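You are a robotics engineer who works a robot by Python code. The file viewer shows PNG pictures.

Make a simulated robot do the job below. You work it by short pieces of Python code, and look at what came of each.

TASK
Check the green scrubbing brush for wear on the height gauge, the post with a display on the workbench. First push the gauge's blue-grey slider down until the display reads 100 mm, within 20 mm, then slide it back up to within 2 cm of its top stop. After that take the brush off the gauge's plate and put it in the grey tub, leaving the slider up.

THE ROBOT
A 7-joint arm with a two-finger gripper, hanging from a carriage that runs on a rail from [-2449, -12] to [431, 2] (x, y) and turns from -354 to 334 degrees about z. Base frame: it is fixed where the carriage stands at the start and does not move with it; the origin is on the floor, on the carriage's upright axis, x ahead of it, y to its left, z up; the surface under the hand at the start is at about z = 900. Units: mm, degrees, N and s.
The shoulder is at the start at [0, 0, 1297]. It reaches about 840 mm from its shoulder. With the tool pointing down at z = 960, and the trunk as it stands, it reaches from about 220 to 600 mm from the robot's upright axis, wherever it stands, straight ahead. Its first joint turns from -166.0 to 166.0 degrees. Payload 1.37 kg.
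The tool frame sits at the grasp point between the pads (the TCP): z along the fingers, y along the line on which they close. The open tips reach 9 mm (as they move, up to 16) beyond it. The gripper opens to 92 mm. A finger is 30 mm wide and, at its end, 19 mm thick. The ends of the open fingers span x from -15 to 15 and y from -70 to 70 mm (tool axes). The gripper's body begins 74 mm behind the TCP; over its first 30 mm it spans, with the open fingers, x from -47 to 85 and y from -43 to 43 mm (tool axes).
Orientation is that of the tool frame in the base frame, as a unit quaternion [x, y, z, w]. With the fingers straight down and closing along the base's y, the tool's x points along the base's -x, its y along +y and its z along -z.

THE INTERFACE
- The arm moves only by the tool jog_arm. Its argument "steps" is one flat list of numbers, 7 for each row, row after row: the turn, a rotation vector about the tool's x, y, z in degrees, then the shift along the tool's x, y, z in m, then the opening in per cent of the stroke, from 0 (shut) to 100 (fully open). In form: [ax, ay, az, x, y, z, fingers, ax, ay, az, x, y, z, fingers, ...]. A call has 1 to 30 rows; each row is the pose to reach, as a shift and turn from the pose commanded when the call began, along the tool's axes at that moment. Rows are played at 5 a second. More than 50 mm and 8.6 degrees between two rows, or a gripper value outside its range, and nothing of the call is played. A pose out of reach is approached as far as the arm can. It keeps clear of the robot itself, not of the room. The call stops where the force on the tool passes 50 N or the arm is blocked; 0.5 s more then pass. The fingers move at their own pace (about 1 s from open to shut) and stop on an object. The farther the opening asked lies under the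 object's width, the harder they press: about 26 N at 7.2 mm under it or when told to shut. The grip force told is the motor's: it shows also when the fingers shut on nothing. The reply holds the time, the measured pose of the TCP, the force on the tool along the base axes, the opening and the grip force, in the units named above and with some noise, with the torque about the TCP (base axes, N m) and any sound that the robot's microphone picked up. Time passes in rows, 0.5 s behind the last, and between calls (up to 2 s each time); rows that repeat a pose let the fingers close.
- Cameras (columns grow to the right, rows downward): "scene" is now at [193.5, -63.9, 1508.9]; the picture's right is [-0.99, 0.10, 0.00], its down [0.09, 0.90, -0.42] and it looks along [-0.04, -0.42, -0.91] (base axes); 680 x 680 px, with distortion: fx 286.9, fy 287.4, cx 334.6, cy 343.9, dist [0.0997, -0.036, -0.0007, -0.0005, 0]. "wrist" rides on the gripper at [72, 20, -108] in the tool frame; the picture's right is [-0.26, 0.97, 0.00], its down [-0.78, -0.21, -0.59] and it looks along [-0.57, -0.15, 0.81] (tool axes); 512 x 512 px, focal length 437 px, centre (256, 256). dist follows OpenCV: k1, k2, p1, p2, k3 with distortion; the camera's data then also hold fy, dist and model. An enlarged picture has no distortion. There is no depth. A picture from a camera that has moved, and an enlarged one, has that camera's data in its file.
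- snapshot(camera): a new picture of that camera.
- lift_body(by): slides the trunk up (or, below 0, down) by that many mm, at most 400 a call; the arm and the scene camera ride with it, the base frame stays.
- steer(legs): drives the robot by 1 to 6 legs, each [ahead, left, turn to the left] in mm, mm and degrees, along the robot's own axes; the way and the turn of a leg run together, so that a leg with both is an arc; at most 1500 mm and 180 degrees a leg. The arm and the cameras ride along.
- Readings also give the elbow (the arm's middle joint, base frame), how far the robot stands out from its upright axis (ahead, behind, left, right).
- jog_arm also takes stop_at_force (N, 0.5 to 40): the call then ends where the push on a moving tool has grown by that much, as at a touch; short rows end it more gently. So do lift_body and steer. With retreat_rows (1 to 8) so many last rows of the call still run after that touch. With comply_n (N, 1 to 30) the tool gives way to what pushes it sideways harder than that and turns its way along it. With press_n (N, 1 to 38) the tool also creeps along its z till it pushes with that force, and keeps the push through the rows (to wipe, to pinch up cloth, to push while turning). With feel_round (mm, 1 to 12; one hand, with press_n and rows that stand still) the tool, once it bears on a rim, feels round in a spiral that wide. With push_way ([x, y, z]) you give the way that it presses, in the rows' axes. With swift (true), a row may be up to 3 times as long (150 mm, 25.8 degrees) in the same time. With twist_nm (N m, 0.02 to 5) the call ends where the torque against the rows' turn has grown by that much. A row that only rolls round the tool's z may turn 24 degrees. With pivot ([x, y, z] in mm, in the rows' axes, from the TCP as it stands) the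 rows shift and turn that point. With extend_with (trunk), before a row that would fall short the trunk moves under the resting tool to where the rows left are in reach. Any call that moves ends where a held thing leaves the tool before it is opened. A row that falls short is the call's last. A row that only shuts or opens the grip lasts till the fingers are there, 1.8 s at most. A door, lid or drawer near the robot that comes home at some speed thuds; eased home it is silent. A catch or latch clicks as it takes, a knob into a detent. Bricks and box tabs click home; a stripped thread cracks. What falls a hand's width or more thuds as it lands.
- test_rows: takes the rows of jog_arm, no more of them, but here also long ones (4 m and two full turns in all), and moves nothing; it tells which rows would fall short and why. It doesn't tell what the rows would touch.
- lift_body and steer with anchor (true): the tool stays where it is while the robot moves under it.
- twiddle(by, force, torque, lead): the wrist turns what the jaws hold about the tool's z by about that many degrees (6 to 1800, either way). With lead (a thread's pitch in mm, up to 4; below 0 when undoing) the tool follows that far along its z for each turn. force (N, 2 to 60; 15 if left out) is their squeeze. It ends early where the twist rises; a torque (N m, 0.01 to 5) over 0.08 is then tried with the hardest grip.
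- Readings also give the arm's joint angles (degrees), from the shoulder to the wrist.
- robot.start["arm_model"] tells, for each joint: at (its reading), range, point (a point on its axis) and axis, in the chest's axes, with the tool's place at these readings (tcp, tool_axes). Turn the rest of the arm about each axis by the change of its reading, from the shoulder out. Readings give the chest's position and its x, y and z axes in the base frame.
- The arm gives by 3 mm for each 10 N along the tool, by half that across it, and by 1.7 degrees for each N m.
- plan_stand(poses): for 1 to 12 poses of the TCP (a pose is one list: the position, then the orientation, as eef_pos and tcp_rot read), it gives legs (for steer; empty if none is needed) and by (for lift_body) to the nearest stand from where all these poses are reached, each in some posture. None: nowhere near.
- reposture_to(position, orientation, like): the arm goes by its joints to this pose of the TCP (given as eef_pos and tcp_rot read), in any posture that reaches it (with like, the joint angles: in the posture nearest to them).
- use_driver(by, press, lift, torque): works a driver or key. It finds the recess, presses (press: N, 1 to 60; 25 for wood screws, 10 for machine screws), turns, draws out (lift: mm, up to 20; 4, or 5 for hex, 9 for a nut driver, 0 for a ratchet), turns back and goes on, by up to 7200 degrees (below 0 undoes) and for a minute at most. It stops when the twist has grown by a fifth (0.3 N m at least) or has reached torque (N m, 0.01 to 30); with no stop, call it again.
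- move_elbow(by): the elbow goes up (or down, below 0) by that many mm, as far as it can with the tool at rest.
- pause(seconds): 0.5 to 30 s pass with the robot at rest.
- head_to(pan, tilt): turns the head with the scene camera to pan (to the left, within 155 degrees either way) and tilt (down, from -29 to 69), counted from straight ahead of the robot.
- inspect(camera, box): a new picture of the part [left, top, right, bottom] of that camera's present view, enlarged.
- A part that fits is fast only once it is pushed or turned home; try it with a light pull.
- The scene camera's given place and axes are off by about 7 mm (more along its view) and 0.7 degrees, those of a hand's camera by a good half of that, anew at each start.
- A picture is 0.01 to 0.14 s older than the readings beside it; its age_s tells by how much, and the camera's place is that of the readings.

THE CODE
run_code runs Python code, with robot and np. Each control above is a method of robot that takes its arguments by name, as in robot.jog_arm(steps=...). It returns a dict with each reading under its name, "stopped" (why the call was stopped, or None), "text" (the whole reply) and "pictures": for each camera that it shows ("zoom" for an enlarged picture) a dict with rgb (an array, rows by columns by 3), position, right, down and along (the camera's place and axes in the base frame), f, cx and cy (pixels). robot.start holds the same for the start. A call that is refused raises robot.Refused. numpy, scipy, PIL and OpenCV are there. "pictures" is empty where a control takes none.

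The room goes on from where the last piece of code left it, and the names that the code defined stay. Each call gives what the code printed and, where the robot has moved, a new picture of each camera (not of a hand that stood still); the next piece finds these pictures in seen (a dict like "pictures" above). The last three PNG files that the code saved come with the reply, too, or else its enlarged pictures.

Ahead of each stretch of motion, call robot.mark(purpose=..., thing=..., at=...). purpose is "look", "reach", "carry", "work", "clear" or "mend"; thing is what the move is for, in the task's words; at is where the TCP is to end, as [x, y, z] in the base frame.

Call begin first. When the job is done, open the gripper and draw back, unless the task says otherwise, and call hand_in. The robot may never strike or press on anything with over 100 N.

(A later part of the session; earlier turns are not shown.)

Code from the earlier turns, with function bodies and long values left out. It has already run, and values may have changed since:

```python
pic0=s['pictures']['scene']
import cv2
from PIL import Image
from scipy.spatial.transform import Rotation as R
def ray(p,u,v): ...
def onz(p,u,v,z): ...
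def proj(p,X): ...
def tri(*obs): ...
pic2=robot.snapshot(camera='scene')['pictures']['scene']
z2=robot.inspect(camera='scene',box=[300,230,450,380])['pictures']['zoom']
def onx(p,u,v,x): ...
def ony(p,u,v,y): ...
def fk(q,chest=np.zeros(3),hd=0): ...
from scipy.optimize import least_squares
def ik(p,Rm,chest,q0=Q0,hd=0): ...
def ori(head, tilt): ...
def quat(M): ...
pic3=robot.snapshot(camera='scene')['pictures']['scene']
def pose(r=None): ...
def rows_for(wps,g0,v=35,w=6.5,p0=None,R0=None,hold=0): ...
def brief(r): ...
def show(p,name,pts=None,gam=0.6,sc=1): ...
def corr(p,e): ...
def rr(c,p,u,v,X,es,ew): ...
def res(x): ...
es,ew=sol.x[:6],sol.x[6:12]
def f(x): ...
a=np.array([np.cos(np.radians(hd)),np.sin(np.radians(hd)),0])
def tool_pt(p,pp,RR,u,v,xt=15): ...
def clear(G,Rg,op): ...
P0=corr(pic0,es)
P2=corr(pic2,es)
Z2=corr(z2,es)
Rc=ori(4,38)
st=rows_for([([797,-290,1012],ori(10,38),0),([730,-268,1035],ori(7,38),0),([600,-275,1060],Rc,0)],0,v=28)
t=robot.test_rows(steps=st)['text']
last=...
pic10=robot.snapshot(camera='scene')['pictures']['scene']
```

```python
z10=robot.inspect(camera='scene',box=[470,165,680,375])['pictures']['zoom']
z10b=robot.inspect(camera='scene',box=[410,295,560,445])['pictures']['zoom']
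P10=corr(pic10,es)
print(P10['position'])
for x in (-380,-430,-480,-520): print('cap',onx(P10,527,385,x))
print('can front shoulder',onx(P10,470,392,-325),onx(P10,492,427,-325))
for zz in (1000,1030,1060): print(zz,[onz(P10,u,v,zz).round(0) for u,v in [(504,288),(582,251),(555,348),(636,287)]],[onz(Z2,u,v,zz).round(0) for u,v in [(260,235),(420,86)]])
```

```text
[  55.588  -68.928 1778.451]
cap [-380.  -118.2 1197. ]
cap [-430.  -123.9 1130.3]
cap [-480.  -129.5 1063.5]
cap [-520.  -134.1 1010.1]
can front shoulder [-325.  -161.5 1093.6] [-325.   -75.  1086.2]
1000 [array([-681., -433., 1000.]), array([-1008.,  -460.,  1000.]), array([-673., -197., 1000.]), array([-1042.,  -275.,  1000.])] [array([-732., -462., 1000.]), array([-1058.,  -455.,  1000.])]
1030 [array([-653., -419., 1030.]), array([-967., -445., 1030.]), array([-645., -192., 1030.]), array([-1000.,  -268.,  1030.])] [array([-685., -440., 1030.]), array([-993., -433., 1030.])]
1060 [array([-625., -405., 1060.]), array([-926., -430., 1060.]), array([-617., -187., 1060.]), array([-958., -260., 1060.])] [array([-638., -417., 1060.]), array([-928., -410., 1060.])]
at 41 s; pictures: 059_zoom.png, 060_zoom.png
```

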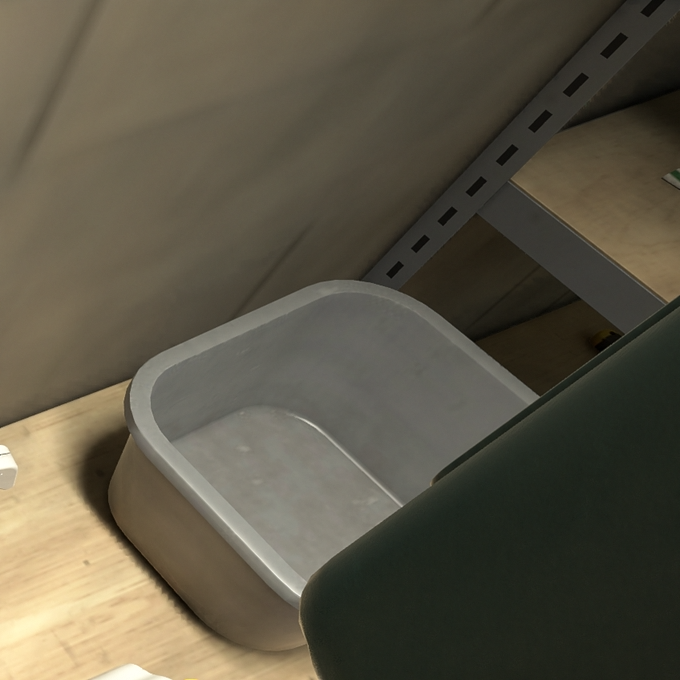

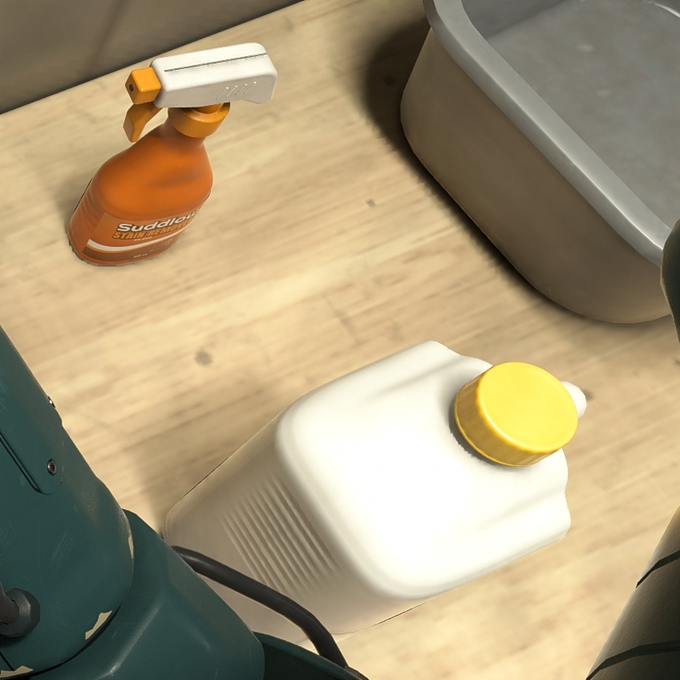

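```python
Z10=corr(z10,es);Z10b=corr(z10b,es)
print('nozzle',tri((P0,648,245),(Z2,96,394),(Z10b,132,87)))
print('shelf corner',tri((Z10,510,180),(P2,398,222)))
print('wall',onz(Z10,60,402,903),'post',ony(Z10,500,165,-465),ony(Z10,650,10,-465))
for cx in (-880,-920,-960):
    ch=np.array([cx,-4,1556.])
    for G_,o_ in (([-820,-275,985],ori(-22,34)),([-810,-275,1150],ori(-22,34)),([-825,-295,985],ori(0,32))):
        q,e=ik(np.array(G_,float),o_,ch,np.array(last['joint angles']));print(cx,q,e,fk(q,ch)[2][2:6].round(0).tolist())
```

```text
nozzle (array([-358.9, -378.5, 1113. ]), [0.2, 0.1, 0.3])
shelf corner (array([-1101.7,  -460.9,  1098.1]), [0.3, 0.3])
wall [-696.102 -499.309  903.   ] post [-1065.1  -465.   1124.3] [-1061.9  -465.   1277.1]
-880 [ 91.4 -43.5  53.4  68.7  34.1 -69.  -79.2] 0.0 [[-877.0, 103.0, 1443.0], [-879.0, 42.0, 1295.0], [-881.0, -42.0, 1243.0], [-936.0, -229.0, 1170.0]]
-880 [ 88.4 -59.8  68.8  94.8  30.8 -88.9 -62.9] 0.0 [[-884.0, 131.0, 1478.0], [-882.0, 72.0, 1329.0], [-879.0, -27.0, 1317.0], [-926.0, -228.0, 1335.0]]
-880 [ 92.4 -28.2  49.7  59.4  32.2 -83.6 -96.8] 0.0 [[-877.0, 70.0, 1419.0], [-881.0, -20.0, 1286.0], [-884.0, -107.0, 1237.0], [-943.0, -295.0, 1174.0]]
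-920 [ 80.9 -44.9  53.7  69.1  32.5 -62.9 -70.2] 0.0 [[-937.0, 105.0, 1446.0], [-928.0, 47.0, 1297.0], [-915.0, -36.0, 1243.0], [-936.0, -228.0, 1170.0]]
-920 [ 77.6 -60.7  68.4  95.4  27.7 -83.2 -54. ] 0.0 [[-949.0, 129.0, 1480.0], [-937.0, 74.0, 1330.0], [-916.0, -22.0, 1317.0], [-926.0, -228.0, 1335.0]]
-920 [ 84.5 -29.7  50.3  60.2  32.5 -79.3 -90.2] 0.0 [[-927.0, 73.0, 1421.0], [-919.0, -14.0, 1287.0], [-911.0, -100.0, 1238.0], [-943.0, -295.0, 1174.0]]
-960 [ 70.4 -44.8  53.8  68.4  29.9 -57.1 -60.3] 0.0 [[-997.0, 99.0, 1445.0], [-977.0, 44.0, 1297.0], [-949.0, -35.0, 1242.0], [-936.0, -228.0, 1170.0]]
-960 [ 67.2 -59.8  68.3  94.3  23.9 -78.4 -44.9] 0.0 [[-1012.0, 120.0, 1478.0], [-990.0, 67.0, 1329.0], [-952.0, -24.0, 1315.0], [-926.0, -228.0, 1335.0]]
-960 [ 76.6 -29.8  50.4  60.2  32.2 -75.1 -83.5] 0.0 [[-978.0, 71.0, 1421.0], [-958.0, -14.0, 1287.0], [-938.0, -98.0, 1238.0], [-943.0, -295.0, 1174.0]]
at 41 s; pictures: none, as the robot has not moved
```

```python
robot.mark(purpose="carry",thing="green scrubbing brush",at=[-820,-280,980])
last=robot.steer(legs=[[-790,0,0]]);print(last['text'])
pic11=robot.snapshot(camera='scene')['pictures']['scene']
w11=robot.snapshot(camera='wrist')['pictures']['wrist']
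c=proj(corr(pic11,es),[-810,-292,1000])[0]
z11=robot.inspect(camera='scene',box=[int(c[0]-130),int(c[1]-130),int(c[0]+130),int(c[1]+130)])['pictures']['zoom']
```

```text
time: 45.7
eef_pos: [-698.9, -284.2, 1319.0]
tcp_rot: [-0.028, 0.946, 0.011, 0.323]
force: [-0.8, 0.5, -1.1]
wrist_torque: [-0.01, 0.08, 0.01]
grip_width: 15.6
gripper_force: 27.6
joint angles: [63.4, -40.7, 86.0, 87.0, 37.2, -111.1, -46.9]
elbow: [-910.1, -37.2, 1349.4]
trunk travel left (down, up): [-594.0, 66.0]
robot x, y, heading: [-923.3, -4.9, -0.4]
stands out: [302.0, 120.0, 174.0, 336.0]
chest position: [-921.6, -3.7, 1556.2]
chest axes: [[0.9999, -0.0105, 0.0], [0.0105, 0.9999, 0.0], [0.0, 0.0, 1.0]]
head pan, tilt: [-111.9, 61.9]
at 46 s; pictures: scene, wrist, 064_zoom.png
```

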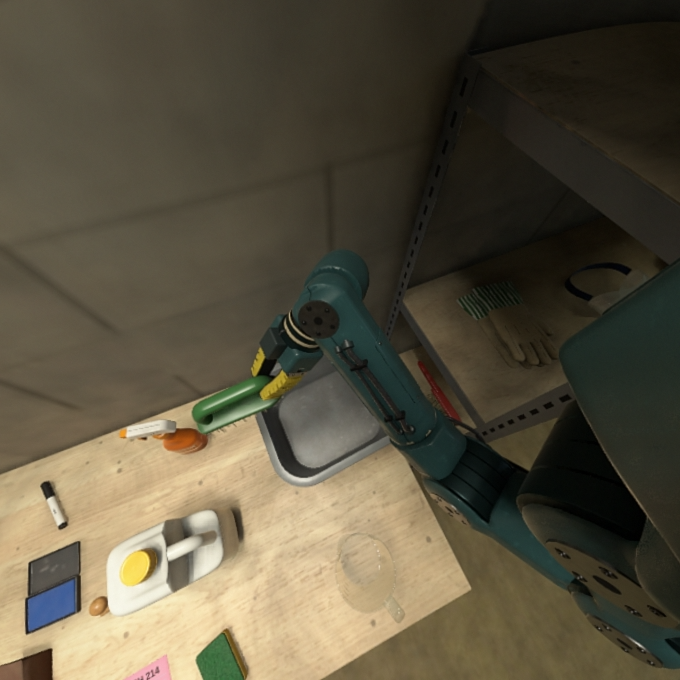

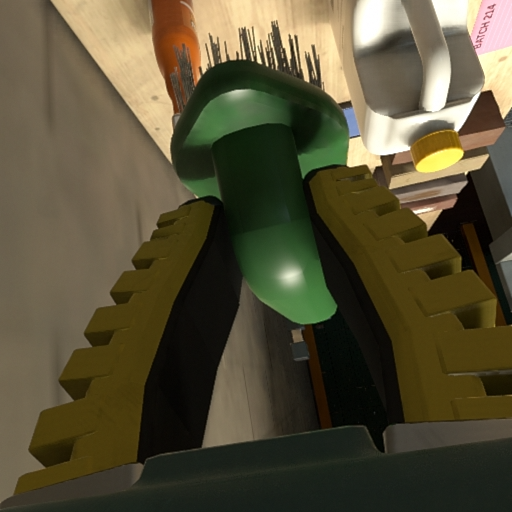

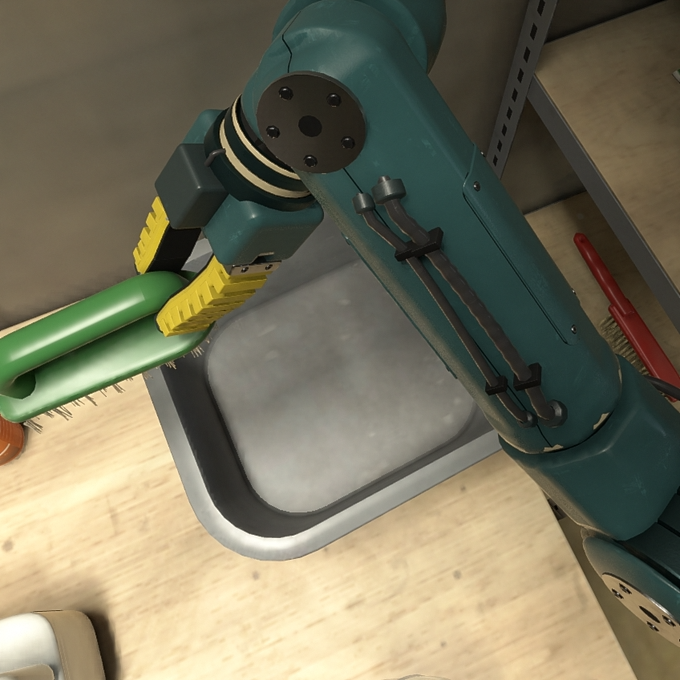

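```python
Z11=corr(z11,es);P11=corr(pic11,es)
outer=[(Z11,[(143,376),(165,440),(190,505),(225,546),(275,561),(320,548),(400,505),(497,452)]),(Z10,[(130,400),(150,362),(220,326),(320,283),(350,280),(400,293),(470,343),(535,393)]),(Z2,[(262,220),(300,172),(360,105),(420,85),(480,89),(548,100)])]
inner=[(Z11,[(160,370),(185,435),(212,500),(240,528),(275,538),(310,528),(400,479),(490,431)]),(Z10,[(151,400),(175,366),(250,330),(340,292),(390,302),(460,351),(520,402),(175,450),(240,521),(295,572)]),(Z2,[(283,228),(320,178),(380,106),(430,93),(520,103),(300,256),(385,284)])]
floor=[(Z11,[(208,370),(228,430),(252,490),(300,513),(360,489),(450,440),(474,405),(225,325),(290,290),(355,262)]),(Z10,[(175,441),(230,414),(265,406),(310,423),(400,503)])]
def sd(P,cx,cy,a,b,r,yaw):
    c,s_=np.cos(yaw),np.sin(yaw);dx,dy=P[...,0]-cx,P[...,1]-cy
    x=np.abs(c*dx+s_*dy)-a+r;y=np.abs(-s_*dx+c*dy)-b+r
    return np.hypot(np.maximum(x,0),np.maximum(y,0))+np.minimum(np.maximum(x,y),0)-r
fits={}
for n,S,z0 in (('outer',outer,1040),('inner',inner,1040),('floor',floor,910)):
    so=least_squares(lambda x:[sd(onz(p,u,v,x[6]),*x[:6]) for p,L in S for u,v in L],[-810,-292,160,130,50,0,z0]);fits[n]=so.x;print(n,so.x,np.abs(so.fun).max())
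print('shelf',onz(P11,404,292,1098),onz(P11,484,425,1098),tri((Z10,510,180),(Z11,535,72)))
print('jug',onz(P11,365,560,903),onz(P11,365,572,1050))
# wrist camera housing in tool axes
Pc3=corr(pic3,es);p3=np.array([613.5,-271.8,999.8]);ps=np.array([239.4,-275.3,1000.2])
sh=dict(Pc3);sh['position']=Pc3['position']-p3+ps
Image.fromarray(np.hstack([cv2.resize(pic0['rgb'][305:375,305:375],None,fx=6,fy=6,interpolation=cv2.INTER_CUBIC),cv2.resize(pic3['rgb'][450:520,460:530],None,fx=6,fy=6,interpolation=cv2.INTER_CUBIC)])).save('a.png')
print([ (onz(P0,u,v,1120)-ps).round(0) for u,v in [(339,340),(350,331),(361,339),(358,350),(348,353)]])
```

```text
outer [-800.315 -286.672  177.512  158.738   84.792    0.069 1048.612] 2.440222293440854
inner [-799.908 -287.712  160.67   141.229   69.451    0.072 1048.504] 4.220118133760906
floor [-795.74  -286.335  126.792  115.111 -991.813    0.052  915.891] 5.212596161775082
shelf [-1128.733  -490.883  1098.   ] [-1106.662   -87.608  1098.   ] (array([-1114.2,  -466.7,  1091.9]), [2.2, 2.2])
jug [-754.609   60.092  903.   ] [-745.225   54.02  1050.   ]
[array([-63.,  17., 120.]), array([-82.,   3., 120.]), array([-97.,  19., 120.]), array([-89.,  37., 120.]), array([-74.,  40., 120.])]
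at 46 s; pictures: a.png
```

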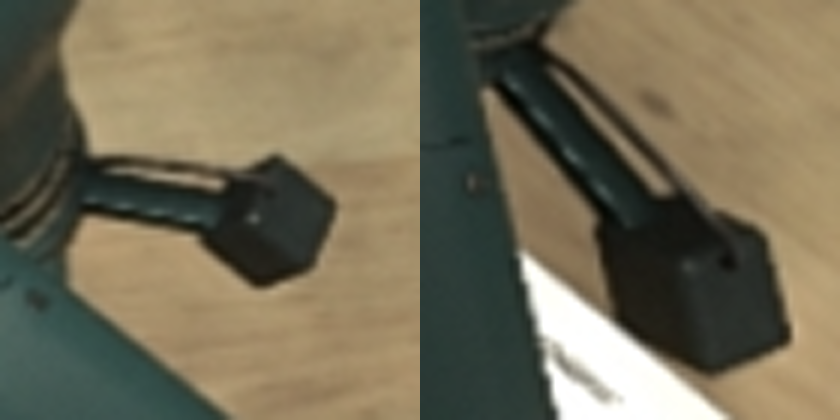

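```python
pg=np.array([807.5,-303.8,990.6]);Rgm=R.from_quat([-0.08,0.941,0.025,0.328]).as_matrix()
nrm=np.array([-a[1],a[0],0])
bp=[pg+a*f_+nrm*s_+[0,0,z_-990.6] for f_,s_ in [(135,18),(135,-18),(120,31),(120,-31),(5,31),(5,-31),(-31,0)] for z_ in (922,955)]
BT=(np.array(bp)-pg)@Rgm
def wall(P):
    t=np.clip((P[2]-915)/(1048-915),0,1);x=(1-t)*np.array([-797,-286.5,127,112,55,.07])+t*fits['inner'][:6]
    d=-sd(P,*x)
    return np.hypot(max(d,0),P[2]-1048) if P[2]>1048 else d
def clr(p,M):
    return min(wall(p+M@b) for b in BT),wall(p+M@np.array([82,20,-120]))-21,min(wall(p+M@np.array([x,y,z])) for x in(-47,47) for y in(-43,43) for z in(-74,-104))
from scipy.optimize import minimize
for tl in (38,34,30):
  for h in (0,-15,-25,-35):
    M=ori(h,tl);zz=908-(BT@M.T)[:,2].min()
    so=minimize(lambda x:-min(clr(np.r_[x,zz],M)),[-810,-290],method='Nelder-Mead')
    print(tl,h,so.x.round(0),round(zz),np.round(clr(np.r_[so.x,zz],M),1))
```

```text
38 0 [-803. -249.] 978 [-4.7 -4.7 44.5]
38 -15 [-806. -283.] 978 [ 2.1  2.1 40.4]
38 -25 [-808. -301.] 978 [11.5 11.5 37.2]
38 -35 [-805. -289.] 978 [10.7 10.7 41.8]
34 0 [-805. -247.] 987 [ 2.2  2.2 45.6]
34 -15 [-808. -280.] 987 [ 8.8  8.8 46.8]
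34 -25 [-810. -300.] 987 [18.  18.  43.2]
34 -35 [-806. -288.] 987 [16.8 16.8 46.5]
30 0 [-806. -246.] 996 [ 9.1  9.1 47.8]
30 -15 [-809. -278.] 996 [15.3 15.3 52.3]
30 -25 [-811. -298.] 996 [24.  24.  48.7]
30 -35 [-803. -287.] 996 [22.1 22.1 50.2]
at 46 s; pictures: none, as the robot has not moved
```

```python
Rp=ori(-28,32);zz=908-(BT@Rp.T)[:,2].min()
so=minimize(lambda x:-min(clr(np.r_[x,zz],Rp)),[-810,-295],method='Nelder-Mead');PL=np.r_[so.x,zz];print(PL,clr(PL,Rp))
st=rows_for([(PL+[12,0,185],ori(-24,33),0),(PL+[0,0,110],Rp,0),(PL+[0,0,30],Rp,0)],0,v=30,w=6)
t=robot.test_rows(steps=st)['text'];print(t,len(st)//7)
if 'every row is in reach' in t:
    robot.mark(purpose="carry",thing="green scrubbing brush",at=list(PL))
    last=robot.jog_arm(steps=st);print(last['text'])
    z12=robot.inspect(camera='scene',box=[205,270,465,530])['pictures']['zoom']
```

```text
[-811.303 -293.475  991.362] (np.float64(23.263529574409446), np.float64(23.263519937482457), np.float64(46.07483126663944))
every row is in reach 14
time: 49.2
eef_pos: [-812.2, -292.5, 1020.9]
tcp_rot: [0.234, 0.933, -0.066, 0.267]
force: [-1.5, -0.7, -1.1]
wrist_torque: [0.04, 0.08, -0.02]
grip_width: 15.6
gripper_force: 28.2
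joint angles: [74.3, -44.4, 50.4, 79.7, 25.4, -64.9, -53.4]
elbow: [-936.7, 51.9, 1289.2]
joints allow a turn about the tool's z of: [230.0, -120.0]
trunk travel left (down, up): [-594.0, 66.0]
robot x, y, heading: [-923.6, -4.9, -0.4]
stands out: [302.0, 95.0, 184.0, 323.0]
chest position: [-921.9, -3.6, 1556.2]
chest axes: [[0.9999, -0.0105, 0.0], [0.0105, 0.9999, 0.0], [0.0, 0.0, 1.0]]
head pan, tilt: [-111.9, 61.9]
at 49 s; pictures: scene, wrist, 068_zoom.png
```

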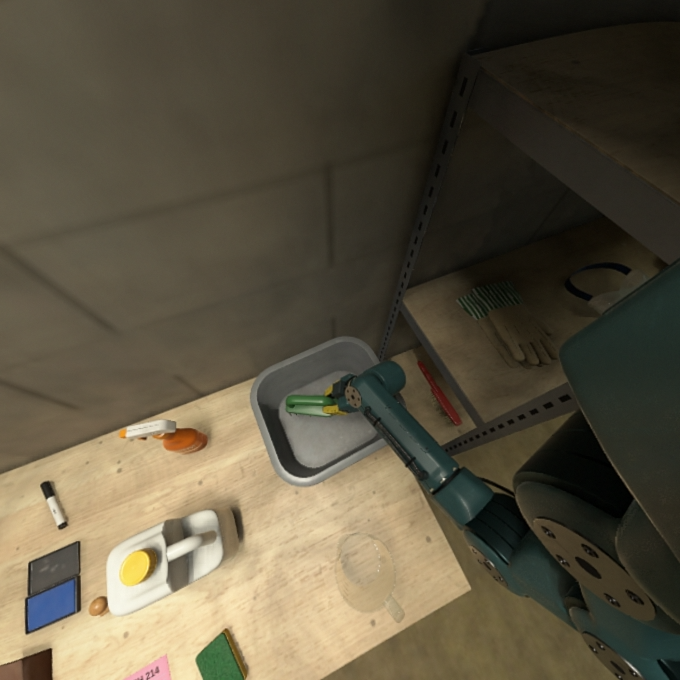

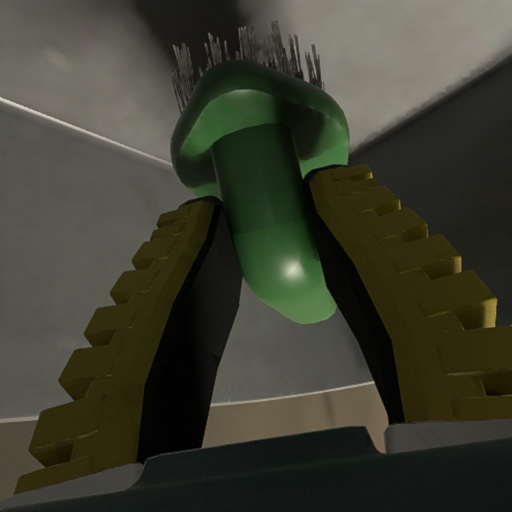

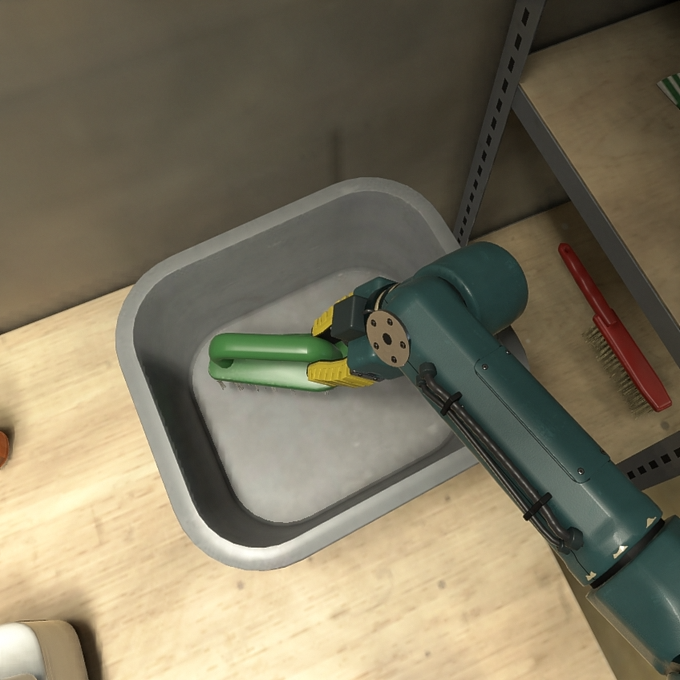

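```python
_,Rn=pose()
st=[]
for d in [4,9,14,18]+[18+3*i for i in range(1,11)]: st+=[0,0,0]+list(Rn.T@np.array([0,0,-d])/1000)+[0]
robot.mark(purpose="carry",thing="green scrubbing brush",at=list(PL))
last=robot.jog_arm(steps=st,stop_at_force=4);print(last['text'])
z13=robot.inspect(camera='scene',box=[245,330,405,490])['pictures']['zoom']
```

```text
time: 52.4
eef_pos: [-813.0, -293.3, 974.6]
tcp_rot: [0.232, 0.932, -0.069, 0.27]
force: [0.6, 0.5, 1.8]
wrist_torque: [-0.04, -0.22, 0.0]
grip_width: 15.6
gripper_force: 28.4
joint angles: [74.7, -37.8, 42.6, 74.2, 27.3, -58.7, -57.5]
elbow: [-935.5, 42.3, 1279.6]
joints allow a turn about the tool's z of: [230.0, -110.0]
trunk travel left (down, up): [-594.0, 66.0]
robot x, y, heading: [-923.6, -4.9, -0.4]
stands out: [302.0, 94.0, 171.0, 324.0]
chest position: [-921.9, -3.7, 1556.2]
chest axes: [[0.9999, -0.0105, 0.0], [0.0105, 0.9999, 0.0], [0.0, 0.0, 1.0]]
head pan, tilt: [-111.9, 61.9]
at 52 s; pictures: scene, wrist, 071_zoom.png
```

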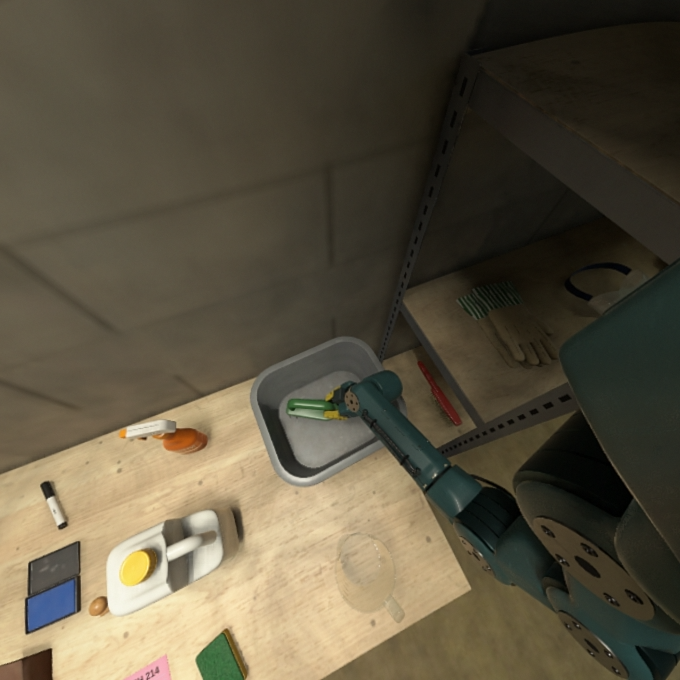

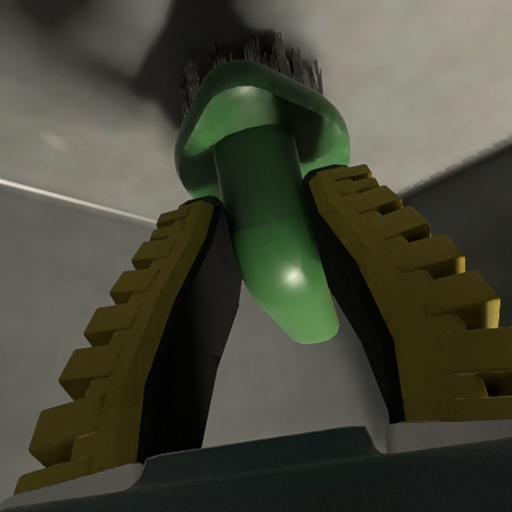

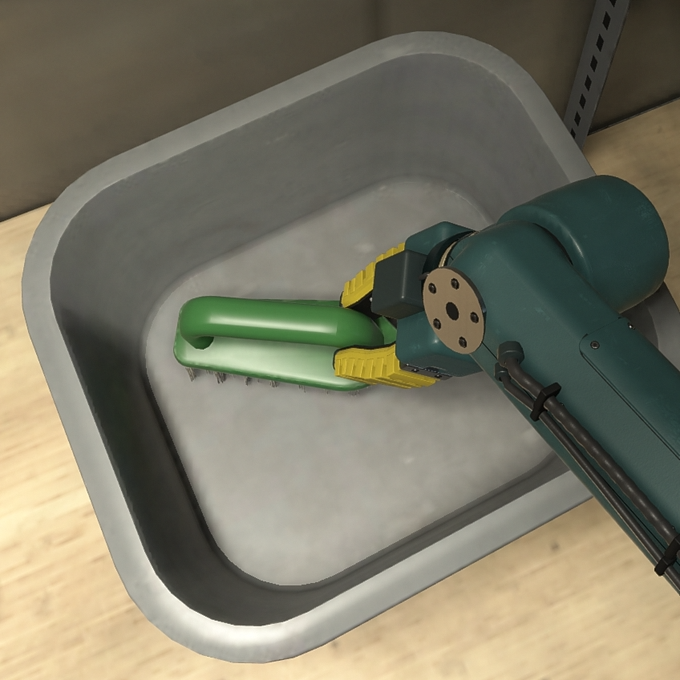

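```python
p,Rn=pose()
robot.mark(purpose="clear",thing="green scrubbing brush",at=list(p+[10,0,210]))
last=robot.jog_arm(steps=[0,0,0,0,0,0,65]);brief(last)
st=rows_for([(p+[10,0,210],Rn,92)],60,v=32)
t=robot.test_rows(steps=st)['text'];print(t)
if 'every row is in reach' in t:
    last=robot.jog_arm(steps=st);print(last['text'])
z14=robot.inspect(camera='scene',box=[235,320,415,500])['pictures']['zoom']
```

```text
{'stopped': None, 'time': 53.4, 'eef_pos': [-813.5, -293.8, 974.3], 'tcp_rot': [0.233, 0.932, -0.069, 0.268], 'force': [0.4, -1.0, -1.3], 'wrist_torque': [0.0, 0.02, 0.0], 'grip_width': 60.6, 'gripper_force': 1.7, 'joint angles': [74.7, -37.6, 42.7, 74.0, 27.0, -58.9, -57.2]}
every row is in reach
time: 55.6
eef_pos: [-802.1, -294.1, 1183.0]
tcp_rot: [0.23, 0.934, -0.067, 0.267]
force: [0.8, -0.2, -0.3]
wrist_torque: [0.01, 0.02, 0.02]
grip_width: 91.8
gripper_force: 0.1
joint angles: [71.3, -53.3, 63.4, 102.1, 21.5, -88.2, -40.2]
elbow: [-943.0, 55.2, 1315.0]
joints allow a turn about the tool's z of: [210.0, -130.0]
trunk travel left (down, up): [-594.0, 66.0]
robot x, y, heading: [-923.6, -4.9, -0.4]
stands out: [302.0, 108.0, 199.0, 357.0]
chest position: [-921.8, -3.7, 1556.2]
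chest axes: [[0.9999, -0.0105, 0.0], [0.0105, 0.9999, 0.0], [0.0, 0.0, 1.0]]
head pan, tilt: [-111.9, 61.9]
at 56 s; pictures: scene, wrist, 076_zoom.png
```

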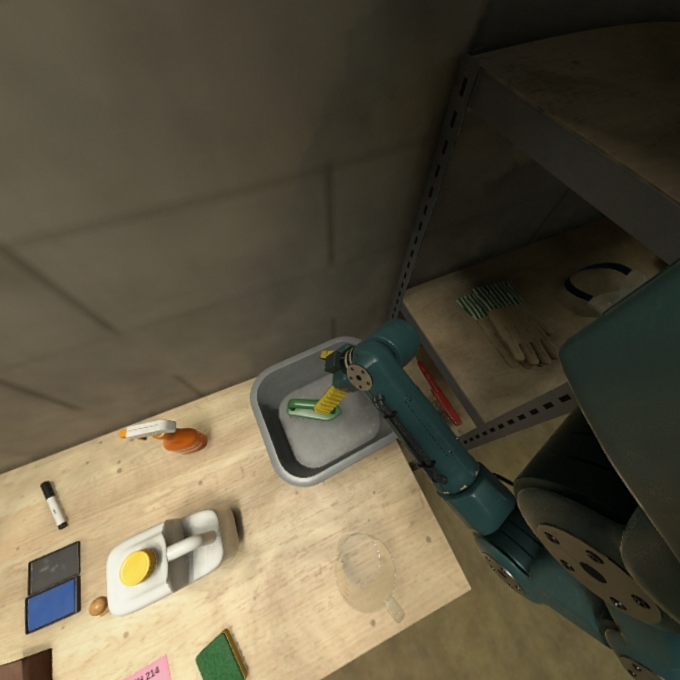

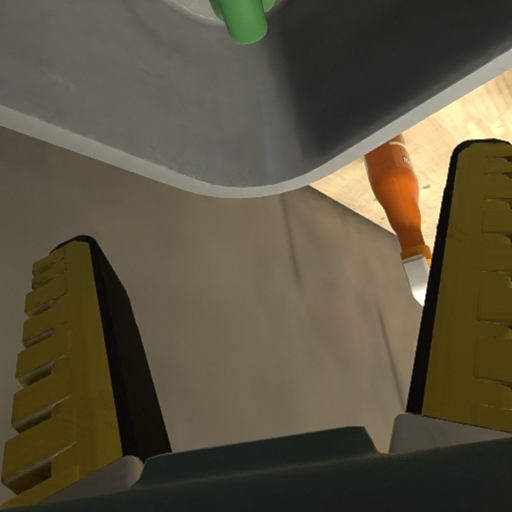

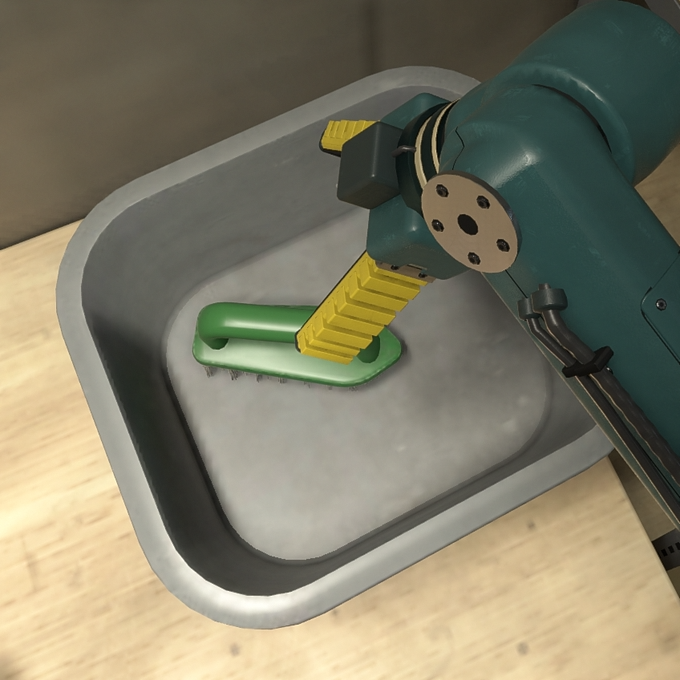

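Request:
hand_in()

```text
Handed in.
```

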